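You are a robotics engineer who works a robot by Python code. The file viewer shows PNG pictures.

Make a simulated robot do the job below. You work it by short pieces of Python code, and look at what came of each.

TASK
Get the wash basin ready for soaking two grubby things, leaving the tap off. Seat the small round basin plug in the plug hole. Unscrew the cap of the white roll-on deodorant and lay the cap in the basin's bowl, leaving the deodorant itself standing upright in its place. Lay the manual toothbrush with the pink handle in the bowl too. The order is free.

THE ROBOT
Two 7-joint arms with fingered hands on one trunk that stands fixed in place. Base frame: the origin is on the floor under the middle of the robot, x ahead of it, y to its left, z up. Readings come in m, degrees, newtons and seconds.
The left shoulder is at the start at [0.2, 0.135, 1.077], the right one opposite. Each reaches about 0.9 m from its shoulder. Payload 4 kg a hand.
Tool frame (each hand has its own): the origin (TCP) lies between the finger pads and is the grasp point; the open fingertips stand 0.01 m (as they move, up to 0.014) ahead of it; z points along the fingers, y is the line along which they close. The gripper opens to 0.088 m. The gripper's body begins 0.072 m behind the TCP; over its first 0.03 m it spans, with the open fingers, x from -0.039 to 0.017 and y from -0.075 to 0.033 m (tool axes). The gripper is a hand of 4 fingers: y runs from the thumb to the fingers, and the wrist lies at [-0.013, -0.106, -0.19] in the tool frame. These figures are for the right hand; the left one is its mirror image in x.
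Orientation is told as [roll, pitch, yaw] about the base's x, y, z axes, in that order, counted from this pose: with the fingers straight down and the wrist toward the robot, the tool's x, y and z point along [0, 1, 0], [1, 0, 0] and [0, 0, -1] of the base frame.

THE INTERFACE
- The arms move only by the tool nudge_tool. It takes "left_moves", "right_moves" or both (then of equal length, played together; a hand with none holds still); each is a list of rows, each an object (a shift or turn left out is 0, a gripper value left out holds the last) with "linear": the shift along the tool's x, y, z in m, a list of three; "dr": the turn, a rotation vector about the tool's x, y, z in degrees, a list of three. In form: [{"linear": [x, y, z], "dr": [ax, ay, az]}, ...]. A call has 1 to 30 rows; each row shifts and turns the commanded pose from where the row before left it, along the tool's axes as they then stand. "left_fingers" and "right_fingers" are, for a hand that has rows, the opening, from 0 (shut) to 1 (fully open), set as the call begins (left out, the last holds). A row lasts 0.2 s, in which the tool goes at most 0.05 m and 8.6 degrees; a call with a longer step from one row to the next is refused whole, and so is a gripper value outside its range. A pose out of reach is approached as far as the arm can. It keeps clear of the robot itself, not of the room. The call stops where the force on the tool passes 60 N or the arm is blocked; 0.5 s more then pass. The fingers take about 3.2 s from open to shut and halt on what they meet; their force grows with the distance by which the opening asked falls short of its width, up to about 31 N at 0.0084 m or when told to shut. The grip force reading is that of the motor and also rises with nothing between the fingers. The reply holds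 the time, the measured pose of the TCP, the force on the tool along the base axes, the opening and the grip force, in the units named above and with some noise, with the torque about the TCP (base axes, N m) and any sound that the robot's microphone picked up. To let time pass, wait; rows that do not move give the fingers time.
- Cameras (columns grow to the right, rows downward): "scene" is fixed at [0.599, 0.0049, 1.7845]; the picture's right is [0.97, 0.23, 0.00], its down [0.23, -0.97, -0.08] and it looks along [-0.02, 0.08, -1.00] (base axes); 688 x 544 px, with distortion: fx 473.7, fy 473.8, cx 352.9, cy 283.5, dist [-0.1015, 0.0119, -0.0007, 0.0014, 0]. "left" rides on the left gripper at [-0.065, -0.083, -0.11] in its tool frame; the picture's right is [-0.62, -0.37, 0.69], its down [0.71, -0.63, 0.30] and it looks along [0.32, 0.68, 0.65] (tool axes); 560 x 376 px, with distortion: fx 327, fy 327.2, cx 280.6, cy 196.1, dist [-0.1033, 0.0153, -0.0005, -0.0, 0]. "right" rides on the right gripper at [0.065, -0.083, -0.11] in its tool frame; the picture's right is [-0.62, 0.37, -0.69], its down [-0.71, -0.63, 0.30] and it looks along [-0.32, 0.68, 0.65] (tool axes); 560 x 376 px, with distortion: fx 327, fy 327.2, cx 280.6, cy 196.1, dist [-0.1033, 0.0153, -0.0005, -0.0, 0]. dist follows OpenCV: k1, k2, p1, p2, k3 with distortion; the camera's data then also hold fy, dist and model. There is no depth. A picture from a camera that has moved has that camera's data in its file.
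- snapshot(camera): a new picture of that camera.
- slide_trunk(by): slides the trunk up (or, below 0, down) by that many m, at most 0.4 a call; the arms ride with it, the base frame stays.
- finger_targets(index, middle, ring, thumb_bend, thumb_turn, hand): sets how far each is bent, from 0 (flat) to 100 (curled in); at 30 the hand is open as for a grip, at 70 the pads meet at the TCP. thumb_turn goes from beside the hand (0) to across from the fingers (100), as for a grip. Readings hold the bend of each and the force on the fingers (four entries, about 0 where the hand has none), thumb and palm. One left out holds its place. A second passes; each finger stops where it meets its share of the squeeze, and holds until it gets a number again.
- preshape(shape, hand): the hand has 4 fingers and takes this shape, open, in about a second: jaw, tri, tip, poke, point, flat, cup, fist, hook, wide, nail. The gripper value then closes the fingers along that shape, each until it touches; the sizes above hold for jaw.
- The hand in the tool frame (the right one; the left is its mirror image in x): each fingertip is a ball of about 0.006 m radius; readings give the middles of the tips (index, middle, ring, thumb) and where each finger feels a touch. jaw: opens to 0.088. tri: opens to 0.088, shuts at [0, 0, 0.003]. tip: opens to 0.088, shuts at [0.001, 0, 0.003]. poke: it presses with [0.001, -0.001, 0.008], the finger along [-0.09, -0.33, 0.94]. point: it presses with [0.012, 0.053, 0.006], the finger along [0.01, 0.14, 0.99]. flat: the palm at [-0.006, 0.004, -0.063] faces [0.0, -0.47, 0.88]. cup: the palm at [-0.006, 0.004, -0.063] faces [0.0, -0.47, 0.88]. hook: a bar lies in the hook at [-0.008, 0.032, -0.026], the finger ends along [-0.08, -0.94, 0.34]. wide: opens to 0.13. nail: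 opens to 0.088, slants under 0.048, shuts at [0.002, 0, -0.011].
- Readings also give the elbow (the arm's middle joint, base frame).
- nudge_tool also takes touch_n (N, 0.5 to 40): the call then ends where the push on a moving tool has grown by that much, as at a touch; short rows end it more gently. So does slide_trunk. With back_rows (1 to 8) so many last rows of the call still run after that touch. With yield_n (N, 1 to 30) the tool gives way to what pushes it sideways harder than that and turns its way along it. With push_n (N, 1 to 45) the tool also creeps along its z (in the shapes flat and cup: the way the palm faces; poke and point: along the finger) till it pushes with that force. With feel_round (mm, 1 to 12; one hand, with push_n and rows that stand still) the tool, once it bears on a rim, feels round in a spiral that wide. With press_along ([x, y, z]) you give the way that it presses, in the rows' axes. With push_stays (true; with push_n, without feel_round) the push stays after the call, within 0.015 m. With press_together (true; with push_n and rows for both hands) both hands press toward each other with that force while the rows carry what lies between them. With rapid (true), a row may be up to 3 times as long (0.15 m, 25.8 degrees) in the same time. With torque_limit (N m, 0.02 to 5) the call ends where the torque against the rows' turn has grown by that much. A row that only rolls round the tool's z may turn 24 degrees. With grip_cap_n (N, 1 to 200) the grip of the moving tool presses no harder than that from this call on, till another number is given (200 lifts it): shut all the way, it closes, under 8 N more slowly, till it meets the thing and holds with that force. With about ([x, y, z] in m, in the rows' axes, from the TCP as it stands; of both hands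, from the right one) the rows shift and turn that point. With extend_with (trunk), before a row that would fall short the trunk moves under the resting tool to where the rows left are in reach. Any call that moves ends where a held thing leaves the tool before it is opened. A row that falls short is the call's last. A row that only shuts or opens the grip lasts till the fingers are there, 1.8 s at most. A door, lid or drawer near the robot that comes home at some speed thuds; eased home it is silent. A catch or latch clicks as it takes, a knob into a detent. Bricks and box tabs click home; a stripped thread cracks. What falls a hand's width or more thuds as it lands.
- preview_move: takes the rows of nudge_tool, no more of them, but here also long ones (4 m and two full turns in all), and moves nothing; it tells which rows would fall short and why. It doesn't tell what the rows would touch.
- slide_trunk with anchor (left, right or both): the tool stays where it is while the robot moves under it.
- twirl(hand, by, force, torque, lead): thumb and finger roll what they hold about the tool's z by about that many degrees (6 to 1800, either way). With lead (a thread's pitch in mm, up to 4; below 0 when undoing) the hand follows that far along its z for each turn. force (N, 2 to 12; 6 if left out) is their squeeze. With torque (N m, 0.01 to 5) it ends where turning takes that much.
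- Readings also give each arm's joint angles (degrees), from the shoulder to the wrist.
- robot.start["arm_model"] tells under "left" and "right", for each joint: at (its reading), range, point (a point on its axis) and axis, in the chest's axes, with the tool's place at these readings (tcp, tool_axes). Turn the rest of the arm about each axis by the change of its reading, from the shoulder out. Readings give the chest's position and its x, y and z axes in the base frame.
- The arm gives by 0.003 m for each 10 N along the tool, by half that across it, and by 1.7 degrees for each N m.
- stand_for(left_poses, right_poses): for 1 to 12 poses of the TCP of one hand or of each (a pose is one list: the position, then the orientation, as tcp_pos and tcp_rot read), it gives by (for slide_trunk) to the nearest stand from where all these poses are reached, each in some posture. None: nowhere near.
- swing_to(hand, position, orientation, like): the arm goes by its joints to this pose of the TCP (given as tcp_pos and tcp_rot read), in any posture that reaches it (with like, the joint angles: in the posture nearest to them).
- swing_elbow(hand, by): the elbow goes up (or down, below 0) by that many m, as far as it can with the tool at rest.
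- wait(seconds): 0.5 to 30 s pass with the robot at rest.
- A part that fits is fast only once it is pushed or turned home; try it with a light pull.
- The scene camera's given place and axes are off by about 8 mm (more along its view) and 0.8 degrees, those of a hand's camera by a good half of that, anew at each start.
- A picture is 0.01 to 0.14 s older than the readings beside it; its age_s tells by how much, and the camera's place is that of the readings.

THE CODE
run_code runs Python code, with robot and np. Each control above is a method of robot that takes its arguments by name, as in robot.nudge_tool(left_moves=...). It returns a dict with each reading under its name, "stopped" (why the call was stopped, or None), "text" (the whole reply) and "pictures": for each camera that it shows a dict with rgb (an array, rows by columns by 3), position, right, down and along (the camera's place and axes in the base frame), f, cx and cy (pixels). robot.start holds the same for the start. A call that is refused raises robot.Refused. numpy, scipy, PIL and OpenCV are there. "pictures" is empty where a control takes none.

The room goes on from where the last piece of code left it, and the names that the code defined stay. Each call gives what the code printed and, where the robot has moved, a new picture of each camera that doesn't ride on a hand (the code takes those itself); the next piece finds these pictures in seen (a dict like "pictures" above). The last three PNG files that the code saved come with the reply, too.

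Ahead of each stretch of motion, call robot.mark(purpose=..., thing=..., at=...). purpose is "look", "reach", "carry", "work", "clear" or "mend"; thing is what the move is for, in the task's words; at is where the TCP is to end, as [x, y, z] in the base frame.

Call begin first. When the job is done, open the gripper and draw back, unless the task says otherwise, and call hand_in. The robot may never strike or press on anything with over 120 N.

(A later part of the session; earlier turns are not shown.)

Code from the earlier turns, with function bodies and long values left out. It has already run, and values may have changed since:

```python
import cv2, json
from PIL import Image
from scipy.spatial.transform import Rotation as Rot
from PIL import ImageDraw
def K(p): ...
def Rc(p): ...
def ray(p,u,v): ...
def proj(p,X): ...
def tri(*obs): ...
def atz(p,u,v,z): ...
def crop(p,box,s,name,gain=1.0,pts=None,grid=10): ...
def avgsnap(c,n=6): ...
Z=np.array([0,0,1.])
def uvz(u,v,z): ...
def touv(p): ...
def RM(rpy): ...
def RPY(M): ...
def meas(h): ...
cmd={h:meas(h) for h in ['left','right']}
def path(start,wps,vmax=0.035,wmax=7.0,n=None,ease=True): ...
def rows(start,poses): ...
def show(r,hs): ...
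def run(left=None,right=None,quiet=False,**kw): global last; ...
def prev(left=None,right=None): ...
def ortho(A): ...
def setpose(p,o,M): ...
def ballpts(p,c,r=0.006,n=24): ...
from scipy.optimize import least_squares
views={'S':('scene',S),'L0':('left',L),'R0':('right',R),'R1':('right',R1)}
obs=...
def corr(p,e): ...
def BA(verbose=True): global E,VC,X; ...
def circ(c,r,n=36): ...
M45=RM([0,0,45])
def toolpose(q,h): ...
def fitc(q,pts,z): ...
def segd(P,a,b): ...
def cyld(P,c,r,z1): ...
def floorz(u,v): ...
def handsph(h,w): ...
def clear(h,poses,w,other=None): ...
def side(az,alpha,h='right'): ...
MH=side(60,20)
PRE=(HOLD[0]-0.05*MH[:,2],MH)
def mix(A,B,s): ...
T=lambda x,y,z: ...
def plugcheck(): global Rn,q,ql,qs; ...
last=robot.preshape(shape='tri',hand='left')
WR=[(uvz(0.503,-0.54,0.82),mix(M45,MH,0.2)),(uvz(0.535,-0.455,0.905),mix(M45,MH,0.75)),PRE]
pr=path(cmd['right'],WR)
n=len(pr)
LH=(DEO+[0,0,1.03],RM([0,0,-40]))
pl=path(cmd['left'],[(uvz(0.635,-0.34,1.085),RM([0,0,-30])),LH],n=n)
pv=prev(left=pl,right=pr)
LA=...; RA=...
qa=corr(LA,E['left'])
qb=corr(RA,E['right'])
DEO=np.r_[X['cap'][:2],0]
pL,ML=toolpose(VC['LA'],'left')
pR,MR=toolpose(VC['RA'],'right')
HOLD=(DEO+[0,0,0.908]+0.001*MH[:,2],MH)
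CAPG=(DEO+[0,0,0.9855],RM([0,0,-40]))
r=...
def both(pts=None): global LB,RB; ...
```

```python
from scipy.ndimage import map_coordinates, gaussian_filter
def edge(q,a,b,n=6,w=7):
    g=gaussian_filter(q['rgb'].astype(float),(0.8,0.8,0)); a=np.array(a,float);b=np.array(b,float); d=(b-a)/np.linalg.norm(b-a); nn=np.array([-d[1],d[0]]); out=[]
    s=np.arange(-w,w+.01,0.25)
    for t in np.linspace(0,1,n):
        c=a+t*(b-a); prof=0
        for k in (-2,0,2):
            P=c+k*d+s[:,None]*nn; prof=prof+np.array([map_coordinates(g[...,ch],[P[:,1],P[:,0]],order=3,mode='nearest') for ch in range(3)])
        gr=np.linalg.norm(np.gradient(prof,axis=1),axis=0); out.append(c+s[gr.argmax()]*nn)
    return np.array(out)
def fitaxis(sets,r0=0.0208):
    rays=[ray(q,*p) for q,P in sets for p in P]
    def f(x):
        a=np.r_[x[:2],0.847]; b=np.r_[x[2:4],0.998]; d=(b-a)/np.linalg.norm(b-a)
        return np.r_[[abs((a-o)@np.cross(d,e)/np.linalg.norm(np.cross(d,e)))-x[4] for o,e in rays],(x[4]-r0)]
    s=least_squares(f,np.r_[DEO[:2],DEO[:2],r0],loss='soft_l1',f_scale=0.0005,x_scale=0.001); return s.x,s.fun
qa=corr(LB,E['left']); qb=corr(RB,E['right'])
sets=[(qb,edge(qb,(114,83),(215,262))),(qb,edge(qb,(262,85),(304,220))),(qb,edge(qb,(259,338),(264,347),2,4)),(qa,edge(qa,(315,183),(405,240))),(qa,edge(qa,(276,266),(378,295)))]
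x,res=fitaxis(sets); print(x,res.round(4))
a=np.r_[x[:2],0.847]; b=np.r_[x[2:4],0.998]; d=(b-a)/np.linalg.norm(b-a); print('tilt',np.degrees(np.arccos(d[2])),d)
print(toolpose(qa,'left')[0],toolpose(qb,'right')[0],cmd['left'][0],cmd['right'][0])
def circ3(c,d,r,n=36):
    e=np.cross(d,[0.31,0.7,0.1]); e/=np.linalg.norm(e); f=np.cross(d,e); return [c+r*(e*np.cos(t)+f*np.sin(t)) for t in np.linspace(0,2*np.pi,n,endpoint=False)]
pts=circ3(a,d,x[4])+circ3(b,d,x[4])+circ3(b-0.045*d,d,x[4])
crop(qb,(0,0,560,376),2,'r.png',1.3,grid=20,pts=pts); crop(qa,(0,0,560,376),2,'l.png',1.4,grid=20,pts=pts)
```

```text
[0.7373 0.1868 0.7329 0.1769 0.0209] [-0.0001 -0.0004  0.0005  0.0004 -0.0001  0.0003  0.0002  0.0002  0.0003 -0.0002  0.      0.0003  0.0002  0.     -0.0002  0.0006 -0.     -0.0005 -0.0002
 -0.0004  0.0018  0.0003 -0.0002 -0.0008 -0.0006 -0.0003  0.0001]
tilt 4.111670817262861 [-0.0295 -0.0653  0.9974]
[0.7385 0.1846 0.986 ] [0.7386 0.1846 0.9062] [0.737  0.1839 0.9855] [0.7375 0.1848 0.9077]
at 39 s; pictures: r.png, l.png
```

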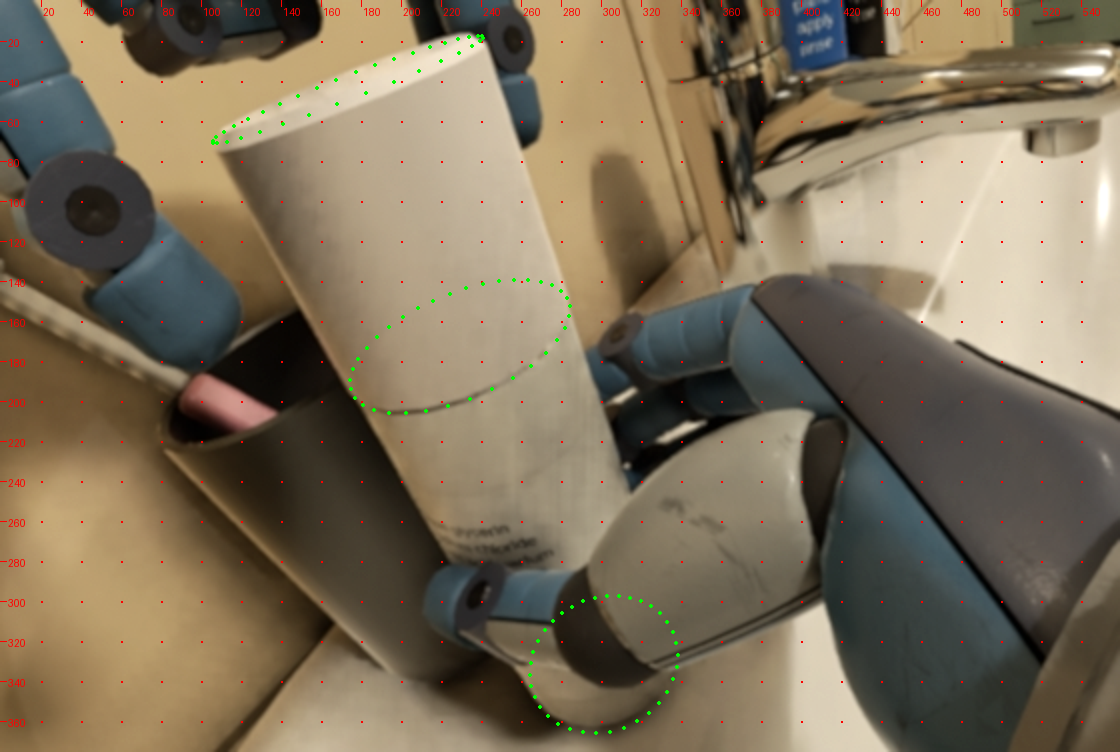

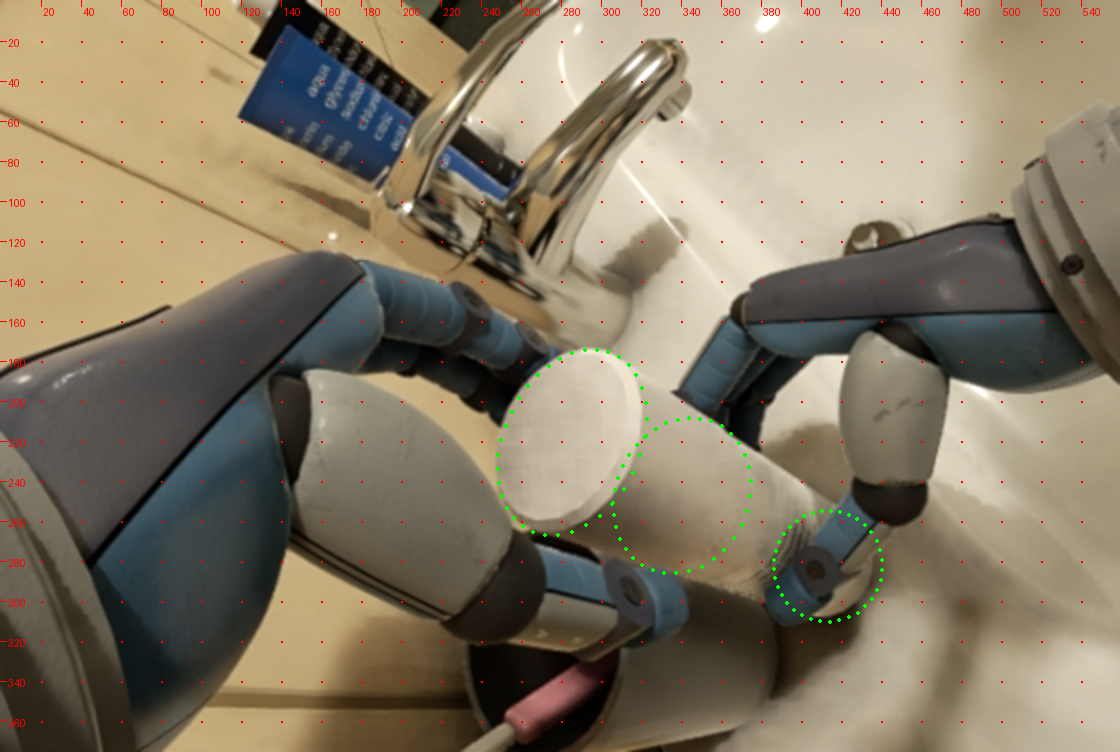

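```python
robot.mark(purpose='work',thing='cap of the roll-on deodorant',at=[0.737,0.184,0.986])
AX=np.array([0.7372,0.1835,0])
cmd['left']=(np.array([0.7382,0.1844,0.9865]),cmd['left'][1]); cmd['right']=(np.array([0.7386,0.1848,0.9065]),cmd['right'][1])
ax=np.cross(d,Z); Q=Rot.from_rotvec(ax/np.linalg.norm(ax)*np.arccos(d[2])).as_matrix()
newp=AX+[0,0,0.847-0.0015]+Q@(cmd['right'][0]-a); HOLD=(newp,Q@cmd['right'][1]); print(newp,RPY(HOLD[1]))
CAPG=(AX+[0,0,0.985],RM([0,0,-40]))
r=run(left=path(cmd['left'],[CAPG],n=3),right=path(cmd['right'],[HOLD],n=3),quiet=True); print(r['right_contact_force'],r['left_finger forces'])
r=run(left=[cmd['left']],left_fingers=0.0,grip_cap_n=200,quiet=True); show(r,['left','right'])
both()
```

```text
[0.7402 0.1854 0.9049] [ 65.9084  -0.4061 -29.9855]
left meas-aim [-0.0004 -0.0002  0.0005]
right meas-aim [0.0014 0.0007 0.0027]
[1.2, 0.1, 4.3] [0.0, 0.0, 0.1, 0.0, 0.1, 0.0]
left meas-aim [-0.0005  0.      0.0003]
t 41.9 stopped: None
  left tcp_pos [0.7367, 0.1835, 0.9853]
  left tcp_rot [0.0, 0.0, -39.8]
  left contact_force [0.1, 1.2, 0.7]
  left ft_torque [0.01, 0.0, 0.03]
  left width 0.034
  left grip_force 25.7
  left bend [49.0, 51.0, 98.0, 59.0, 100.0]
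  left finger forces [11.2, 9.9, 0.0, 0.1, 21.5, 0.1]
  left fingertips [[-0.0074, 0.0301, 0.0034], [0.007, 0.0264, 0.0029], [0.0205, -0.006, -0.051], [-0.0001, -0.0175, 0.0016]]
  left joint angles [22.5, 31.6, 9.7, 101.6, 47.9, 34.0, -92.6]
  left elbow [0.4044, 0.2125, 1.3654]
  right tcp_pos [0.7413, 0.1863, 0.908]
  right tcp_rot [66.2, -0.7, -30.1]
  right contact_force [0.0, 0.4, 5.4]
  right ft_torque [-0.01, 0.03, -0.02]
  right width 0.0248
  right grip_force 31.3
  right bend [59.0, 57.0, 58.0, 55.0, 100.0]
  right finger forces [16.3, 10.3, 4.9, 0.1, 31.6, 0.0]
  right fingertips [[0.0033, 0.0189, 0.0039], [-0.0088, 0.0202, 0.0031], [-0.0235, 0.0199, -0.0001], [0.0015, -0.0251, 0.0021]]
  right joint angles [21.8, 98.1, 78.7, 114.4, 5.0, -72.6, -13.8]
  right elbow [0.5454, -0.231, 1.0198]
  | left_mean force: [0.22, -0.04, 0.09]
  | left_touch: [[-0.0075, 0.0258, 0.0031], [0.0046, 0.0243, 0.0029], -, [-0.0011, -0.0155, 0.0032]]
  | right_mean force: [0.18, 0.82, 4.63]
  | right_touch: [[0.0029, 0.0161, 0.0024], [-0.0089, 0.0161, 0.0024], [-0.0216, 0.0155, -0.0002], [0.0011, -0.0215, 0.0016]]
  | left joints allow a turn about the tool's z of: [150.0, -230.0]
  | trunk travel left (down, up): [-0.533, 0.237]
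  | chest position: [0.2019, -0.0003, 1.0774]
at 42 s; pictures: scene, r.png, l.png
```

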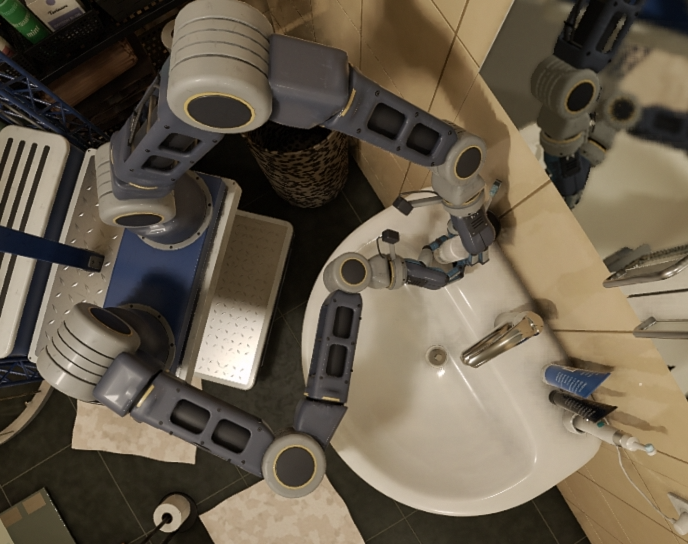

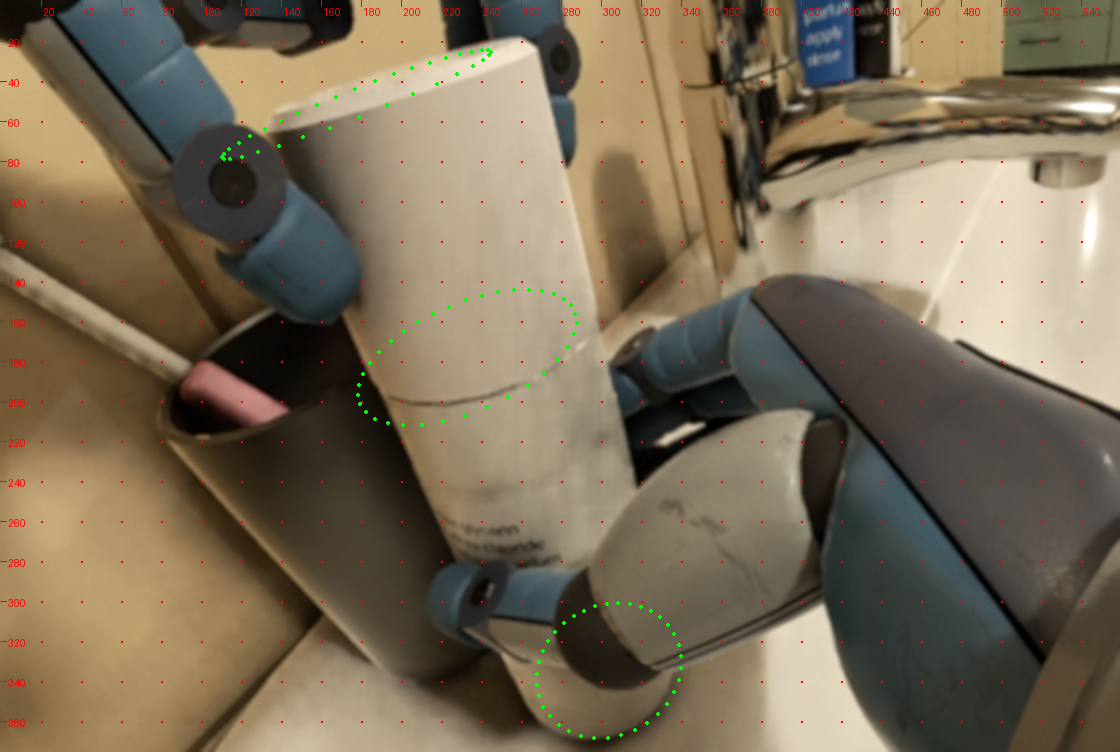

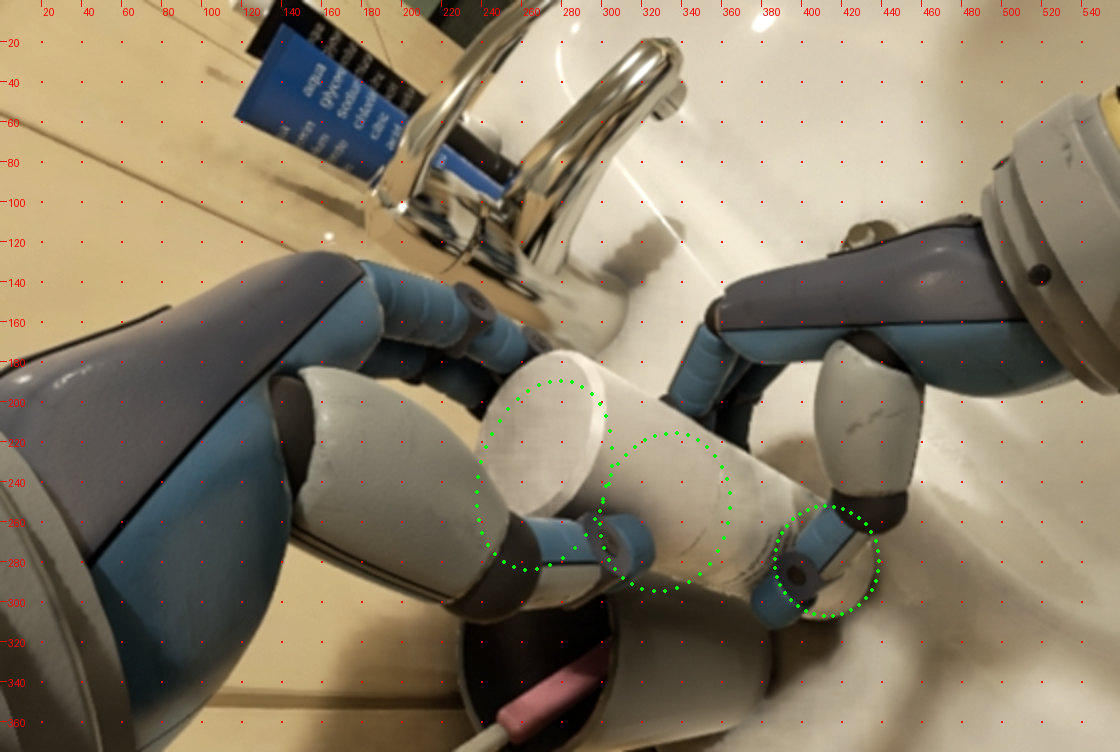

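```python
def capose(yaw,off,z,ax=None):
    M=RM([0,0,yaw]); return ((AX if ax is None else ax)+[0,0,z]-M@np.array([off[0],off[1],0]),M)
off=np.array([-0.001,0.0053])
ps=[capose(-40+t,off*s,0.985) for t,s in [(2,0.4),(6,0.8),(12,1),(18,1),(22,1)]]
r=run(left=ps,quiet=True); show(r,['left','right'])
both()
```

```text
left meas-aim [-0.0014 -0.0013  0.0017]
t 43.4 stopped: None
  left tcp_pos [0.7311, 0.1848, 0.9867]
  left tcp_rot [-0.6, -0.1, -17.8]
  left contact_force [-2.0, -2.8, 0.0]
  left ft_torque [-0.2, -0.05, -0.07]
  left width 0.031
  left grip_force 31.1
  left bend [49.0, 53.0, 100.0, 59.0, 99.0]
  left finger forces [16.8, 11.7, 0.1, 0.0, 27.7, 0.0]
  left fingertips [[-0.0074, 0.0301, 0.0034], [0.0083, 0.0251, 0.0029], [0.0215, -0.0041, -0.0547], [-0.0027, -0.0187, 0.0019]]
  left joint angles [18.3, 27.0, 7.3, 109.7, 55.0, 18.5, -79.6]
  left elbow [0.3881, 0.1934, 1.3795]
  right tcp_pos [0.7411, 0.1856, 0.9066]
  right tcp_rot [66.0, -0.2, -29.9]
  right contact_force [0.7, 2.2, 2.2]
  right ft_torque [0.05, 0.21, 0.07]
  right width 0.0188
  right grip_force 31.3
  right bend [71.0, 72.0, 64.0, 60.0, 100.0]
  right finger forces [29.0, 1.0, 0.0, 0.1, 27.1, 0.1]
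  right fingertips [[0.0035, 0.0079, 0.0001], [-0.0087, 0.0053, -0.0013], [-0.023, 0.0142, -0.001], [-0.0034, -0.0083, -0.0019]]
  right joint angles [21.8, 98.2, 78.6, 114.2, 5.4, -72.2, -13.9]
  right elbow [0.5454, -0.231, 1.0198]
  | left_touch: [[-0.0076, 0.0259, 0.0031], [0.007, 0.0228, 0.0021], -, [-0.0032, -0.0149, 0.0029]]
  | right_touch: [[0.0062, 0.0231, -0.0346], [-0.0101, 0.0183, -0.017], -, [-0.0024, -0.017, -0.0225]]
  | left joints allow a turn about the tool's z of: [170.0, -210.0]
  | trunk travel left (down, up): [-0.533, 0.237]
  | chest position: [0.202, -0.0004, 1.0773]
at 43 s; pictures: scene, r.png, l.png
```

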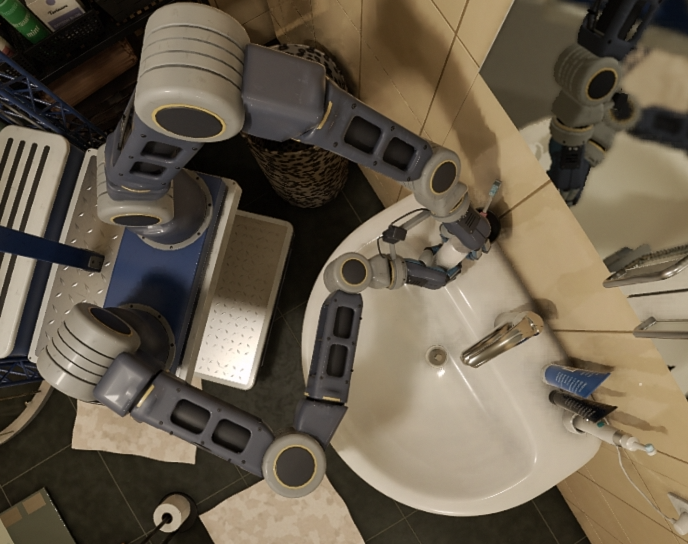

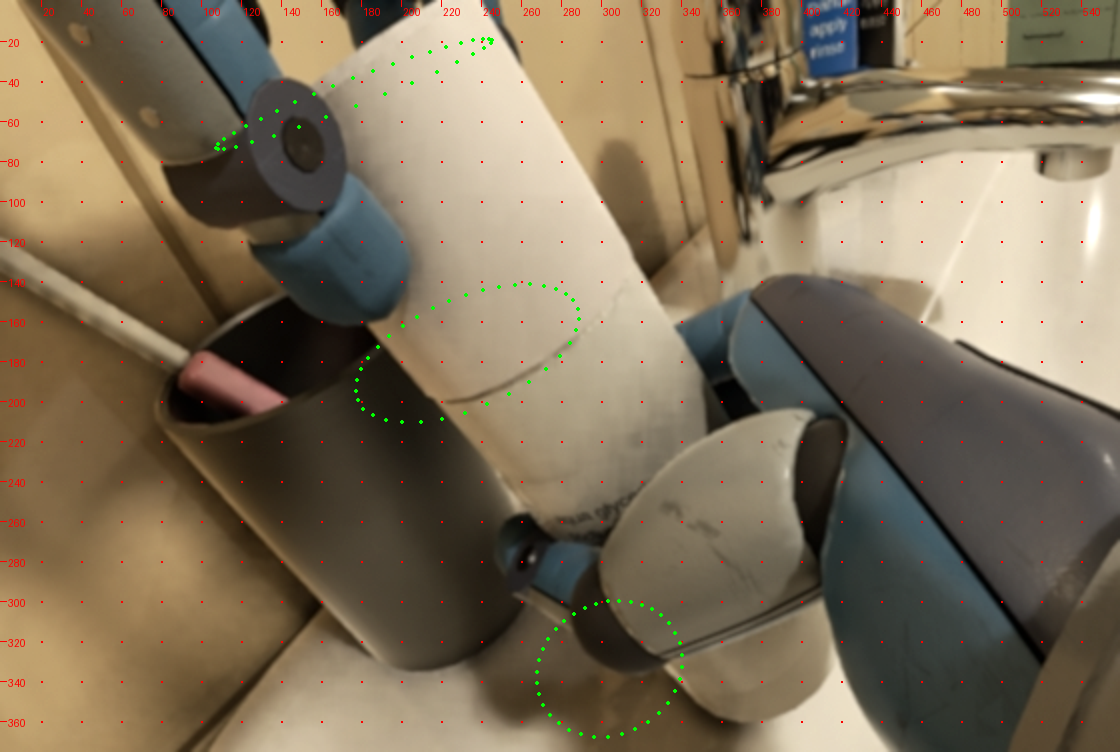

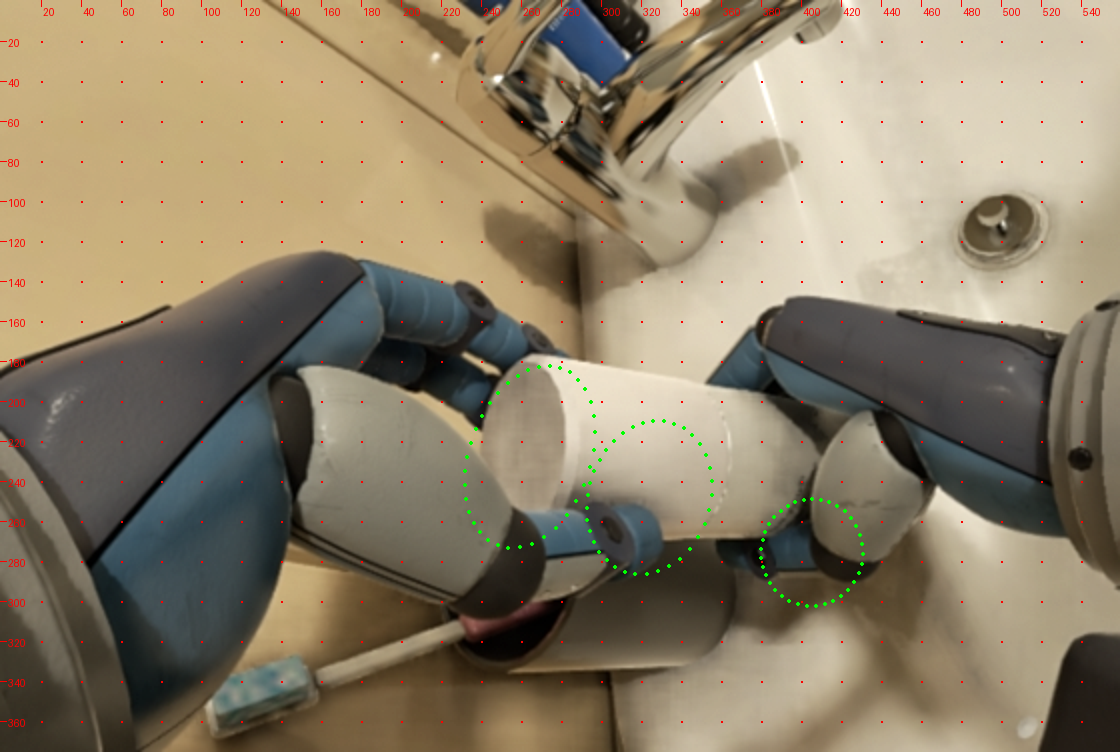

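```python
qa=corr(LB,E['left']); qb=corr(RB,E['right']); RC,LC=RB,LB
sets=[(qb,edge(qb,(188,168),(250,238))),(qb,edge(qb,(256,20),(345,190))),(qb,edge(qb,(333,333),(346,349),2,4)),(qa,edge(qa,(285,179),(375,195))),(qa,edge(qa,(335,268),(375,268),4))]
def fitaxis(sets,x0,r0=0.0208):
    rays=[ray(q,*p) for q,P in sets for p in P]
    def f(x):
        a=np.r_[x[:2],0.847]; b=np.r_[x[2:4],0.998]; d=(b-a)/np.linalg.norm(b-a)
        return np.r_[[abs((a-o)@np.cross(d,e)/np.linalg.norm(np.cross(d,e)))-x[4] for o,e in rays],3*(x[4]-r0)]
    s=least_squares(f,np.r_[x0,r0],loss='soft_l1',f_scale=0.0005,x_scale=0.001); return s.x,s.fun
x,res=fitaxis(sets,[0.715,0.145,0.739,0.187]); print(x,res.round(4))
a=np.r_[x[:2],0.847]; b=np.r_[x[2:4],0.998]; d=(b-a)/np.linalg.norm(b-a); print('tilt',np.degrees(np.arccos(d[2])),d,'az',np.degrees(np.arctan2(d[1],d[0])))
pR,MR=toolpose(qb,'right'); pL,ML=toolpose(qa,'left')
dr_=MR.T@d; ar=MR.T@(a-pR); print('in right: dir',dr_,'at x=0',ar-dr_*ar[0]/dr_[0])
dl=ML.T@d; al=ML.T@(a-pL); print('in left: dir',dl,'at z=.003',al-dl*(al[2]-0.003)/dl[2])
pts=circ3(b-0.151*d,d,x[4])+circ3(b,d,x[4])+circ3(b-0.045*d,d,x[4])
crop(qb,(150,0,450,376),3,'r.png',1.3,grid=20,pts=pts); crop(qa,(80,140,480,376),3,'l.png',1.3,grid=20,pts=pts)
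crop(VC['RA'],(140,230,280,330),8,'s.png',1.2)
```

```text
[0.7258 0.1432 0.7379 0.1829 0.0211] [ 0.0004  0.0003  0.0003 -0.0002 -0.0002  0.0006 -0.0001 -0.0001 -0.      0.0001 -0.0003  0.      0.0001 -0.0002  0.0004  0.0003  0.0002  0.0003 -0.0002
  0.0002  0.0001 -0.0002 -0.      0.0001  0.0009]
tilt 15.382067008402595 [0.0772 0.2538 0.9642] az 73.0695384246126
in right: dir [ 0.9856 -0.0556 -0.1595] at x=0 [ 0.      0.0035 -0.0291]
in left: dir [ 0.2563 -0.0007 -0.9666] at z=.003 [-0.004  0.007  0.003]
at 43 s; pictures: r.png, l.png, s.png
```

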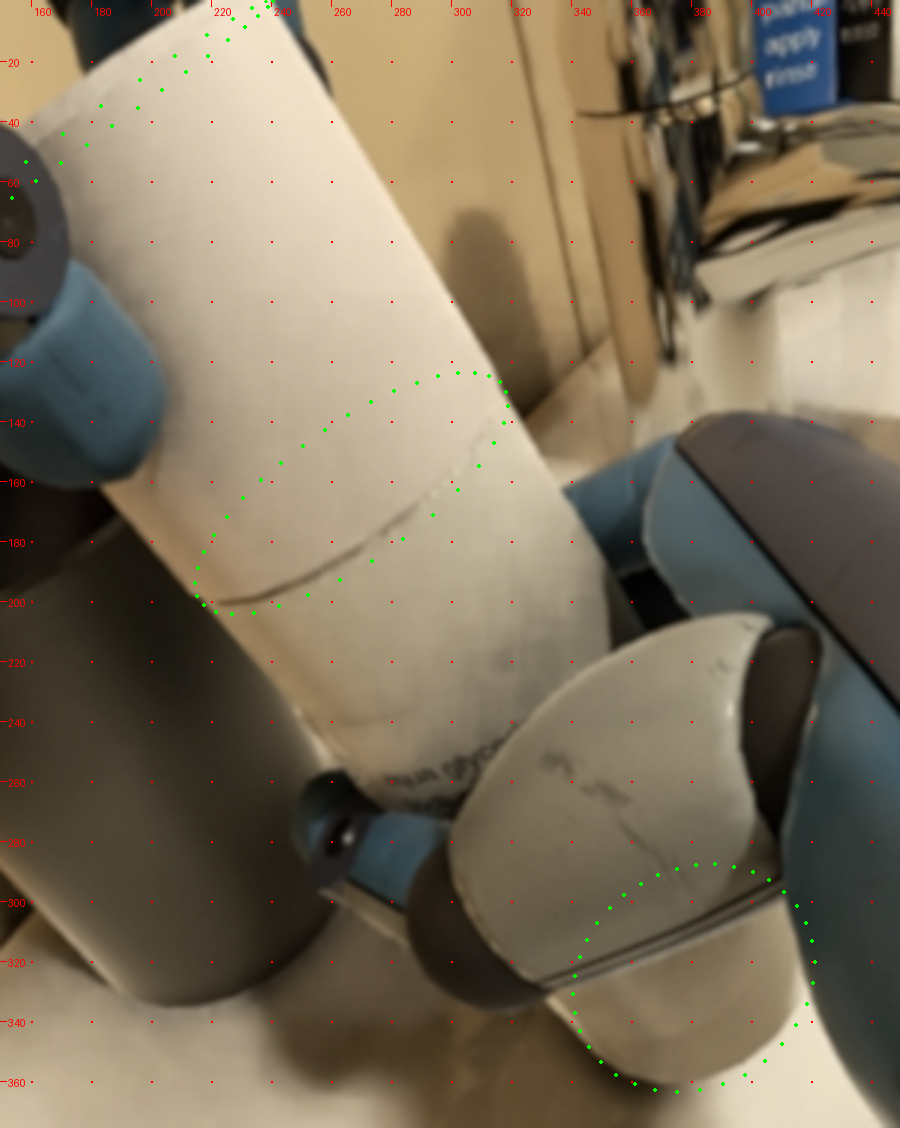

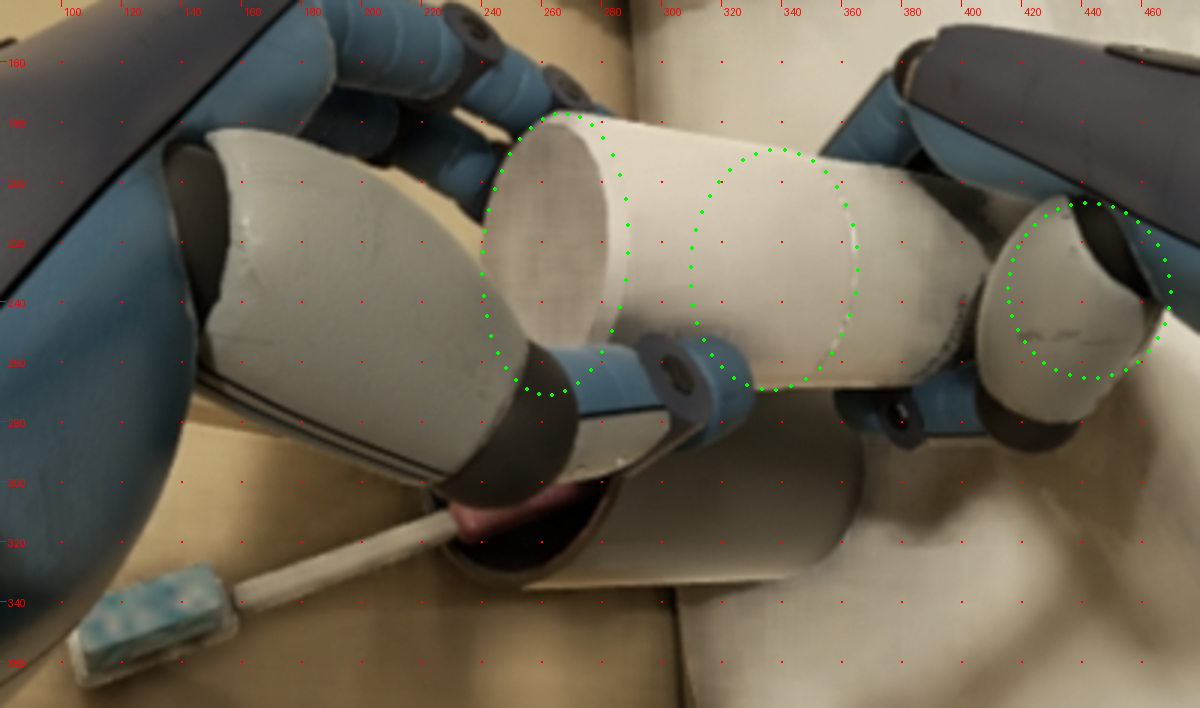

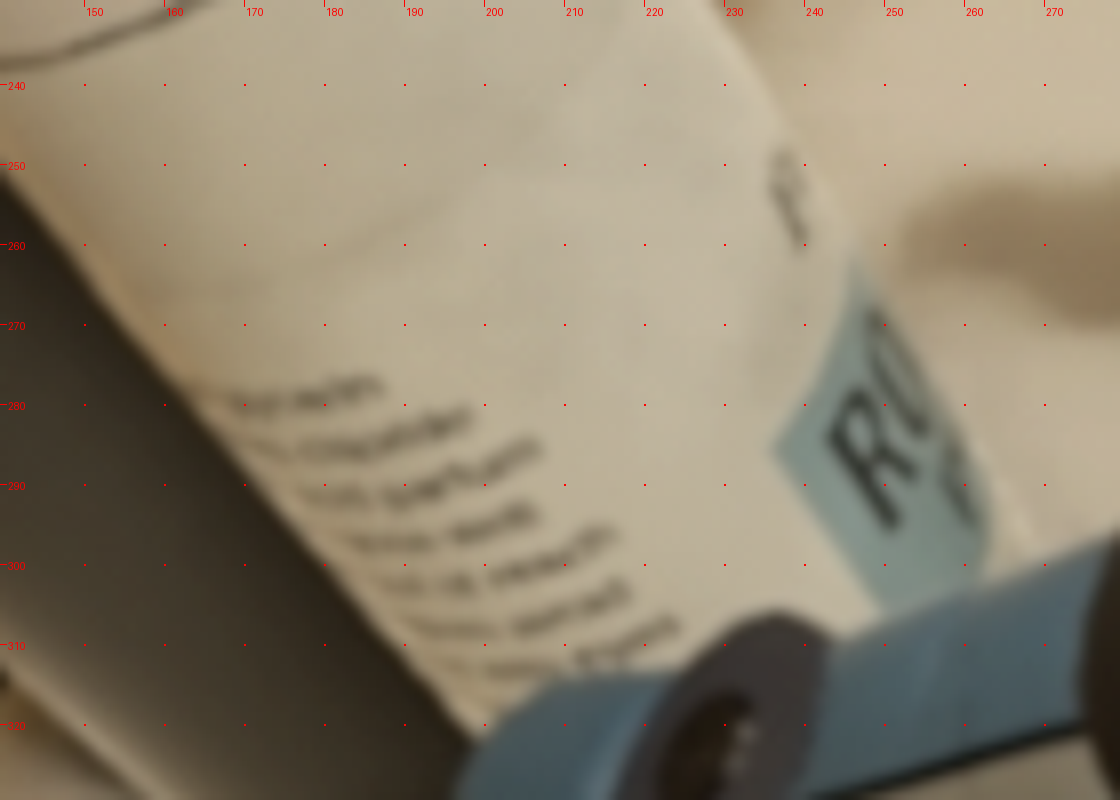

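```python
def unwrap(q,top,d,r=0.0208):
    ax=np.cross(Z,d); Qm=Rot.from_rotvec(ax/max(np.linalg.norm(ax),1e-9)*np.arccos(np.clip(d[2],-1,1))).as_matrix()
    az=np.radians(np.arange(60,330,0.25)); s=np.arange(0.04,0.135,0.0003)
    A,Sg=np.meshgrid(az,s); N=np.stack([np.cos(A),np.sin(A),0*A],-1)@Qm.T
    Pw=top+r*N-Sg[...,None]*d
    uv=proj(q,Pw.reshape(-1,3)).reshape(*A.shape,2).astype(np.float32)
    im=cv2.remap(q['rgb'],uv[...,0],uv[...,1],cv2.INTER_CUBIC)
    im[((q['position']-Pw)*N).sum(-1)<0]=0
    im=Image.fromarray(np.clip(im*1.3,0,255).astype(np.uint8)); dr=ImageDraw.Draw(im)
    for g in range(60,330,10): dr.line([((g-60)*4,0),((g-60)*4,8)],fill='red'); dr.text(((g-60)*4+2,8),str(g),fill='red')
    return np.array(im)
top=b+0.002*d
Image.fromarray(np.vstack([unwrap(VC['RA'],X['cap'],Z),unwrap(VC['LA'],X['cap'],Z),unwrap(qb,top,d)])).save('s.png')
```

```text
at 43 s; pictures: s.png
```

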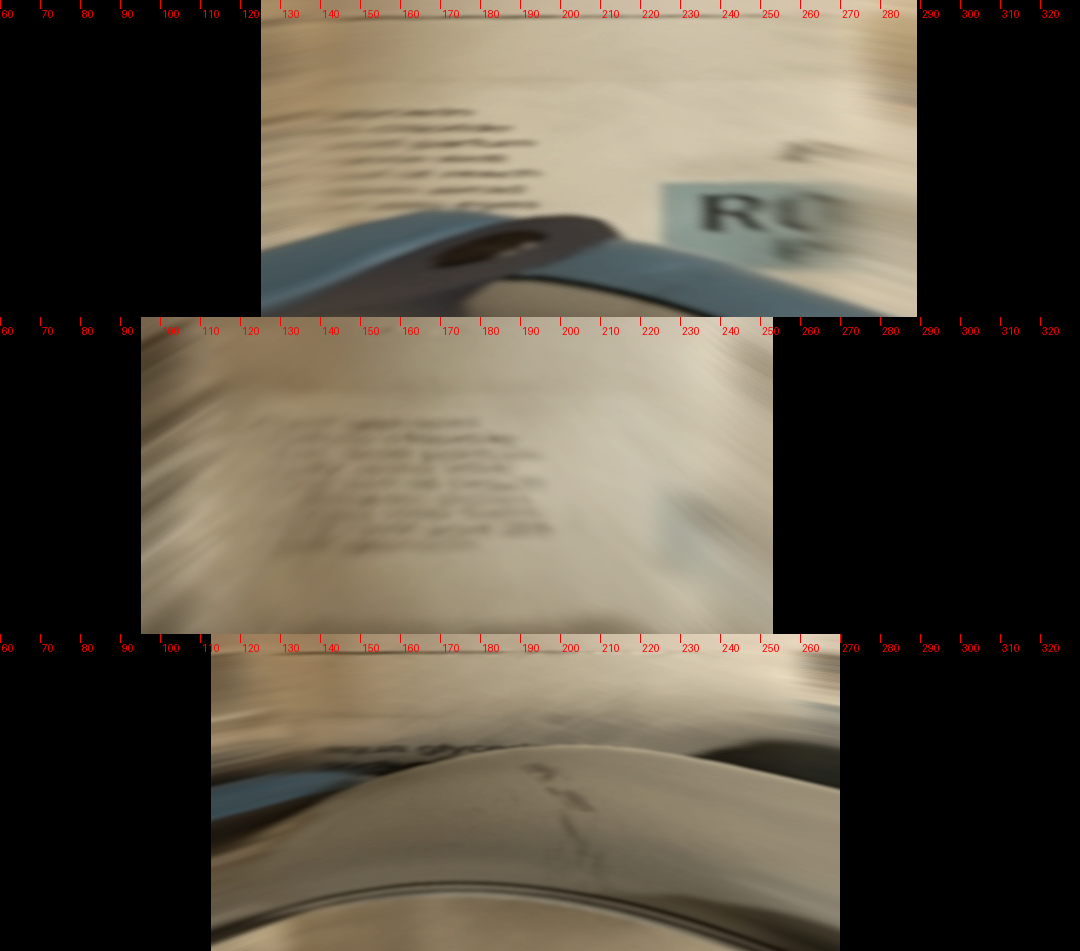

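```python
robot.mark(purpose='mend',thing='roll-on deodorant',at=[0.742,0.197,0.911])
piv=a+d*(0.9835-a[2])/d[2]; print(piv)
AX=uvz(0.636,-0.394,0); sh=AX+[0,0,piv[2]]-piv
ax=np.cross(d,Z); rv=ax/np.linalg.norm(ax)*np.arccos(d[2])
cr=(pR.copy()+[0,0,-0.0005],cmd['right'][1]); cmd['right']=cr; cl=cmd['left']
pr=[];pl=[]
for s in (0.1,0.35,0.65,0.9,1.0):
    Q=Rot.from_rotvec(rv*s).as_matrix()
    pr.append((piv+sh*min(1,1.3*s)+Q@(cr[0]-piv),Q@cr[1])); pl.append((cl[0]+sh*min(1,1.3*s),cl[1]))
print(pr[-1][0],RPY(pr[-1][1]),pl[-1][0])
clear('right',pr,0.004); pv=prev(left=pl,right=pr)
```

```text
[0.7367 0.1791 0.9835]
[0.7393 0.1981 0.911 ] [ 80.9051   3.0428 -29.6383] [0.7241 0.1781 0.985 ]
right {'wall': (0.081, 'tip', 4), 'basin': (0.03, 'wrist', 4), 'spout': (0.113, 'palm', 0), 'lever': (0.125, 'palm', 0), 'tap': (0.12, 'fing', 0), 'deo': (-0.021, 'tip', 2), 'cup': (0.002, 'tip', 4), 'brush': (0.063, 'tip', 4), 'plug': (0.209, 'fing', 0)}
every row is in reach
left fingertips at the last pose, as now bent (base frame): [[0.748, 0.161, 0.982], [0.749, 0.178, 0.982], [0.725, 0.199, 1.04], [0.704, 0.18, 0.983]]
right fingertips at the last pose, as now bent (base frame): [[0.745, 0.194, 0.914], [0.741, 0.193, 0.902], [0.747, 0.187, 0.887], [0.729, 0.199, 0.907]]
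at 43 s; pictures: scene
```

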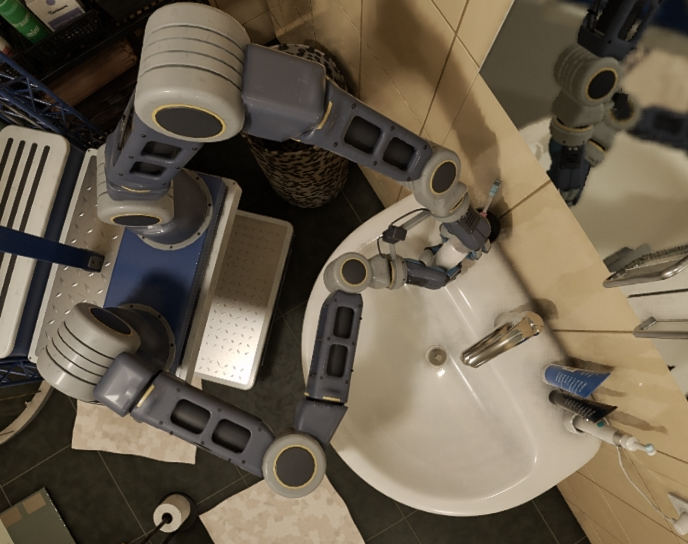

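```python
AX=uvz(0.633,-0.394,0); sh=AX+[0,0,piv[2]]-piv
pr=[];pl=[]
for s in (0.1,0.35,0.65,0.9,1.0):
    Q=Rot.from_rotvec(rv*s).as_matrix()
    pr.append((piv+sh*min(1,1.3*s)+Q@(cr[0]-piv),Q@cr[1])); pl.append((cl[0]+sh*min(1,1.3*s),cl[1]))
r=run(left=pl,right=pr)
both(circ(AX+[0,0,1.0],0.021)+circ(AX+[0,0,0.955],0.021)+circ(AX+[0,0,0.849],0.0205))
```

```text
left meas-aim [0.0004 0.0001 0.0012]
right meas-aim [-0.0023  0.0007 -0.0004]
t 45.0 stopped: None
  left tcp_pos [0.7224, 0.1761, 0.9862]
  left tcp_rot [-0.2, 0.2, -17.7]
  left contact_force [-0.3, 0.7, 1.1]
  left ft_torque [0.03, 0.07, 0.09]
  left width 0.0305
  left grip_force 30.9
  left bend [49.0, 53.0, 100.0, 59.0, 100.0]
  left finger forces [15.5, 15.3, 0.0, 0.0, 28.5, 0.0]
  left fingertips [[-0.0074, 0.0301, 0.0034], [0.0083, 0.0251, 0.0029], [0.0215, -0.0041, -0.0547], [-0.0005, -0.0172, 0.0021]]
  left joint angles [17.5, 25.6, 7.8, 111.9, 55.4, 16.8, -79.3]
  left elbow [0.3853, 0.1868, 1.3864]
  right tcp_pos [0.7349, 0.1967, 0.9106]
  right tcp_rot [80.9, 3.0, -29.5]
  right contact_force [-0.4, 0.0, -2.6]
  right ft_torque [0.1, -0.08, -0.06]
  right width 0.0156
  right grip_force 31.2
  right bend [71.0, 72.0, 70.0, 61.0, 100.0]
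  right finger forces [31.9, 0.0, 0.9, 0.0, 32.0, 0.0]
  right fingertips [[0.0048, 0.0086, 0.0012], [-0.0095, 0.0031, -0.0007], [-0.0227, 0.0071, -0.0018], [-0.0026, -0.0081, -0.0011]]
  right joint angles [22.2, 102.6, 75.3, 113.5, -11.0, -70.0, 2.3]
  right elbow [0.5344, -0.2359, 0.9917]
  | left_touch: [[-0.0078, 0.0261, 0.003], [0.0063, 0.023, 0.0036], -, [-0.0021, -0.0152, 0.0014]]
  | right_touch: [[0.0067, 0.0226, -0.0347], -, [-0.0255, 0.0196, -0.0224], [-0.0003, -0.0169, -0.0248]]
  | left joints allow a turn about the tool's z of: [180.0, -220.0]
  | right joints allow a turn about the tool's z of: [200.0, -330.0]
  | trunk travel left (down, up): [-0.533, 0.237]
  | chest position: [0.202, -0.0004, 1.0774]
at 45 s; pictures: scene, r.png, l.png
```

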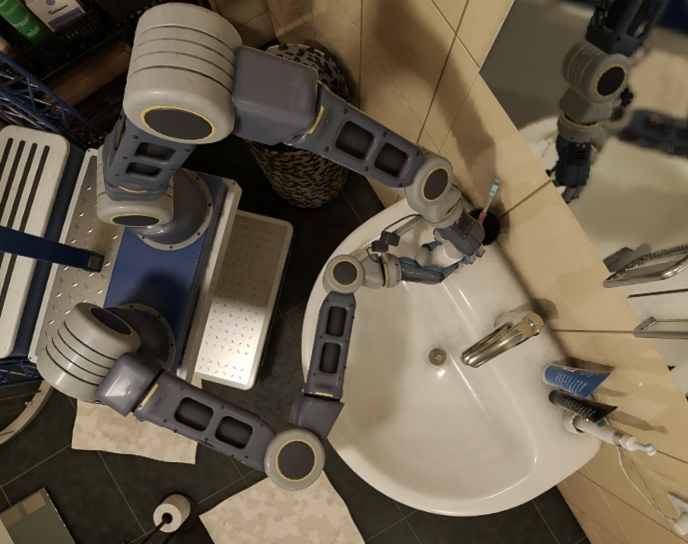

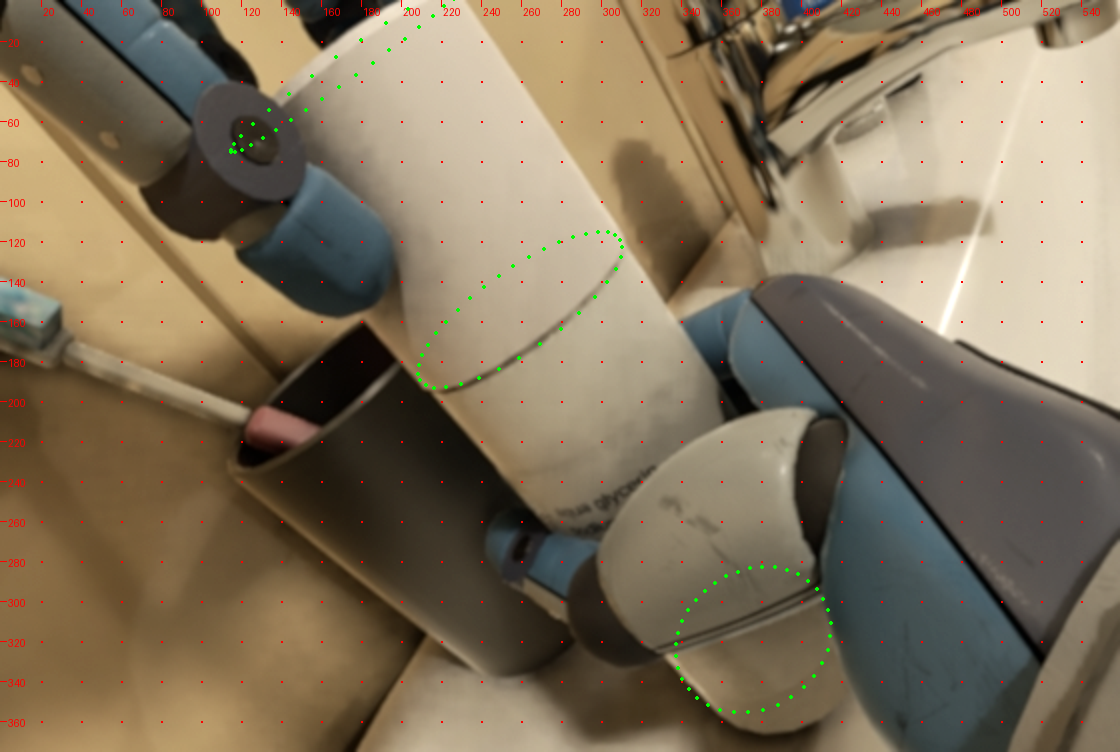

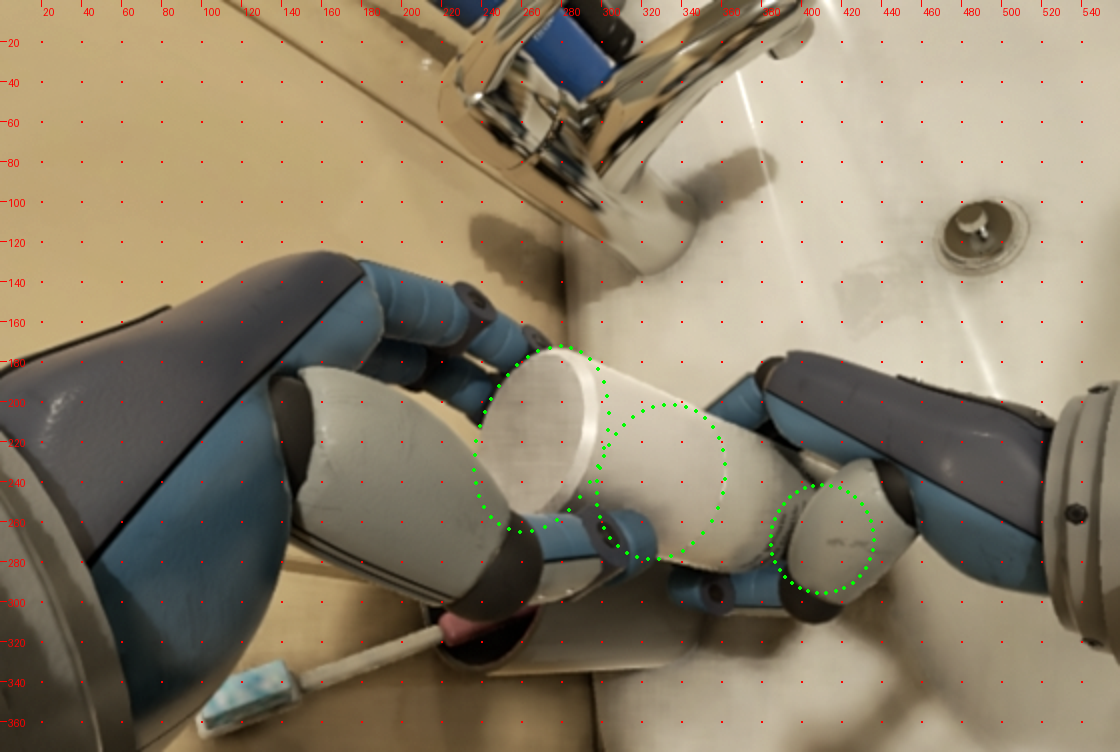

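```python
robot.mark(purpose='work',thing='cap of the roll-on deodorant',at=[0.726,0.169,0.986])
off=np.array([-0.002,0.0052])
def turnabout(start,angs,off,dz=0):
    p,M=start; c=p+M@np.array([off[0],off[1],0]); out=[]
    for t in angs:
        Q=Rot.from_euler('z',t,degrees=True).as_matrix(); out.append((c+Q@(p-c)+[0,0,dz*t/360],Q@M))
    return out
r=run(left=turnabout(cmd['left'],[2,5,8],off),quiet=True); show(r,['left','right'])
AXP=lambda:circ(AX+[0,0,1.0],0.021)+circ(AX+[0,0,0.955],0.021)+circ(AX+[0,0,0.849],0.0205)
both(AXP())
```

```text
left meas-aim [-0.0011 -0.0007  0.001 ]
t 46.0 stopped: None
  left tcp_pos [0.7204, 0.1746, 0.986]
  left tcp_rot [-0.1, 0.1, -10.1]
  left contact_force [1.1, 0.2, 1.5]
  left ft_torque [-0.01, -0.02, -0.03]
  left width 0.0306
  left grip_force 31.1
  left bend [49.0, 52.0, 100.0, 60.0, 100.0]
  left finger forces [15.9, 15.4, 0.0, 0.0, 27.6, 0.1]
  left fingertips [[-0.009, 0.0287, 0.0031], [0.008, 0.0265, 0.0027], [0.0215, -0.0041, -0.0547], [0.0027, -0.0166, 0.0017]]
  left joint angles [13.7, 24.4, 5.1, 114.0, 56.6, 11.6, -72.7]
  left elbow [0.3785, 0.1747, 1.391]
  right tcp_pos [0.7345, 0.1972, 0.9104]
  right tcp_rot [80.9, 2.8, -29.4]
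  right contact_force [-1.4, 1.2, -2.3]
  right ft_torque [-0.02, -0.16, -0.03]
  right width 0.0156
  right grip_force 30.9
  right bend [71.0, 72.0, 71.0, 61.0, 100.0]
  right finger forces [30.6, 0.0, 1.2, 0.0, 32.0, 0.0]
  right fingertips [[0.0055, 0.007, 0.0008], [-0.0095, 0.0031, -0.0007], [-0.0221, 0.0054, -0.0029], [-0.0009, -0.0077, -0.0011]]
  right joint angles [22.1, 102.5, 75.3, 113.5, -10.9, -69.8, 2.2]
  right elbow [0.5418, -0.2336, 0.9915]
  | left_touch: [[-0.0083, 0.0262, 0.0032], [0.0073, 0.0242, 0.0031], -, [0.002, -0.014, 0.0023]]
  | right_touch: [[0.0068, 0.0217, -0.0352], -, [-0.0237, 0.019, -0.021], [-0.0011, -0.0174, -0.0256]]
  | left joints allow a turn about the tool's z of: [190.0, -210.0]
  | trunk travel left (down, up): [-0.533, 0.237]
  | chest position: [0.202, -0.0004, 1.0774]
at 46 s; pictures: scene, r.png, l.png
```

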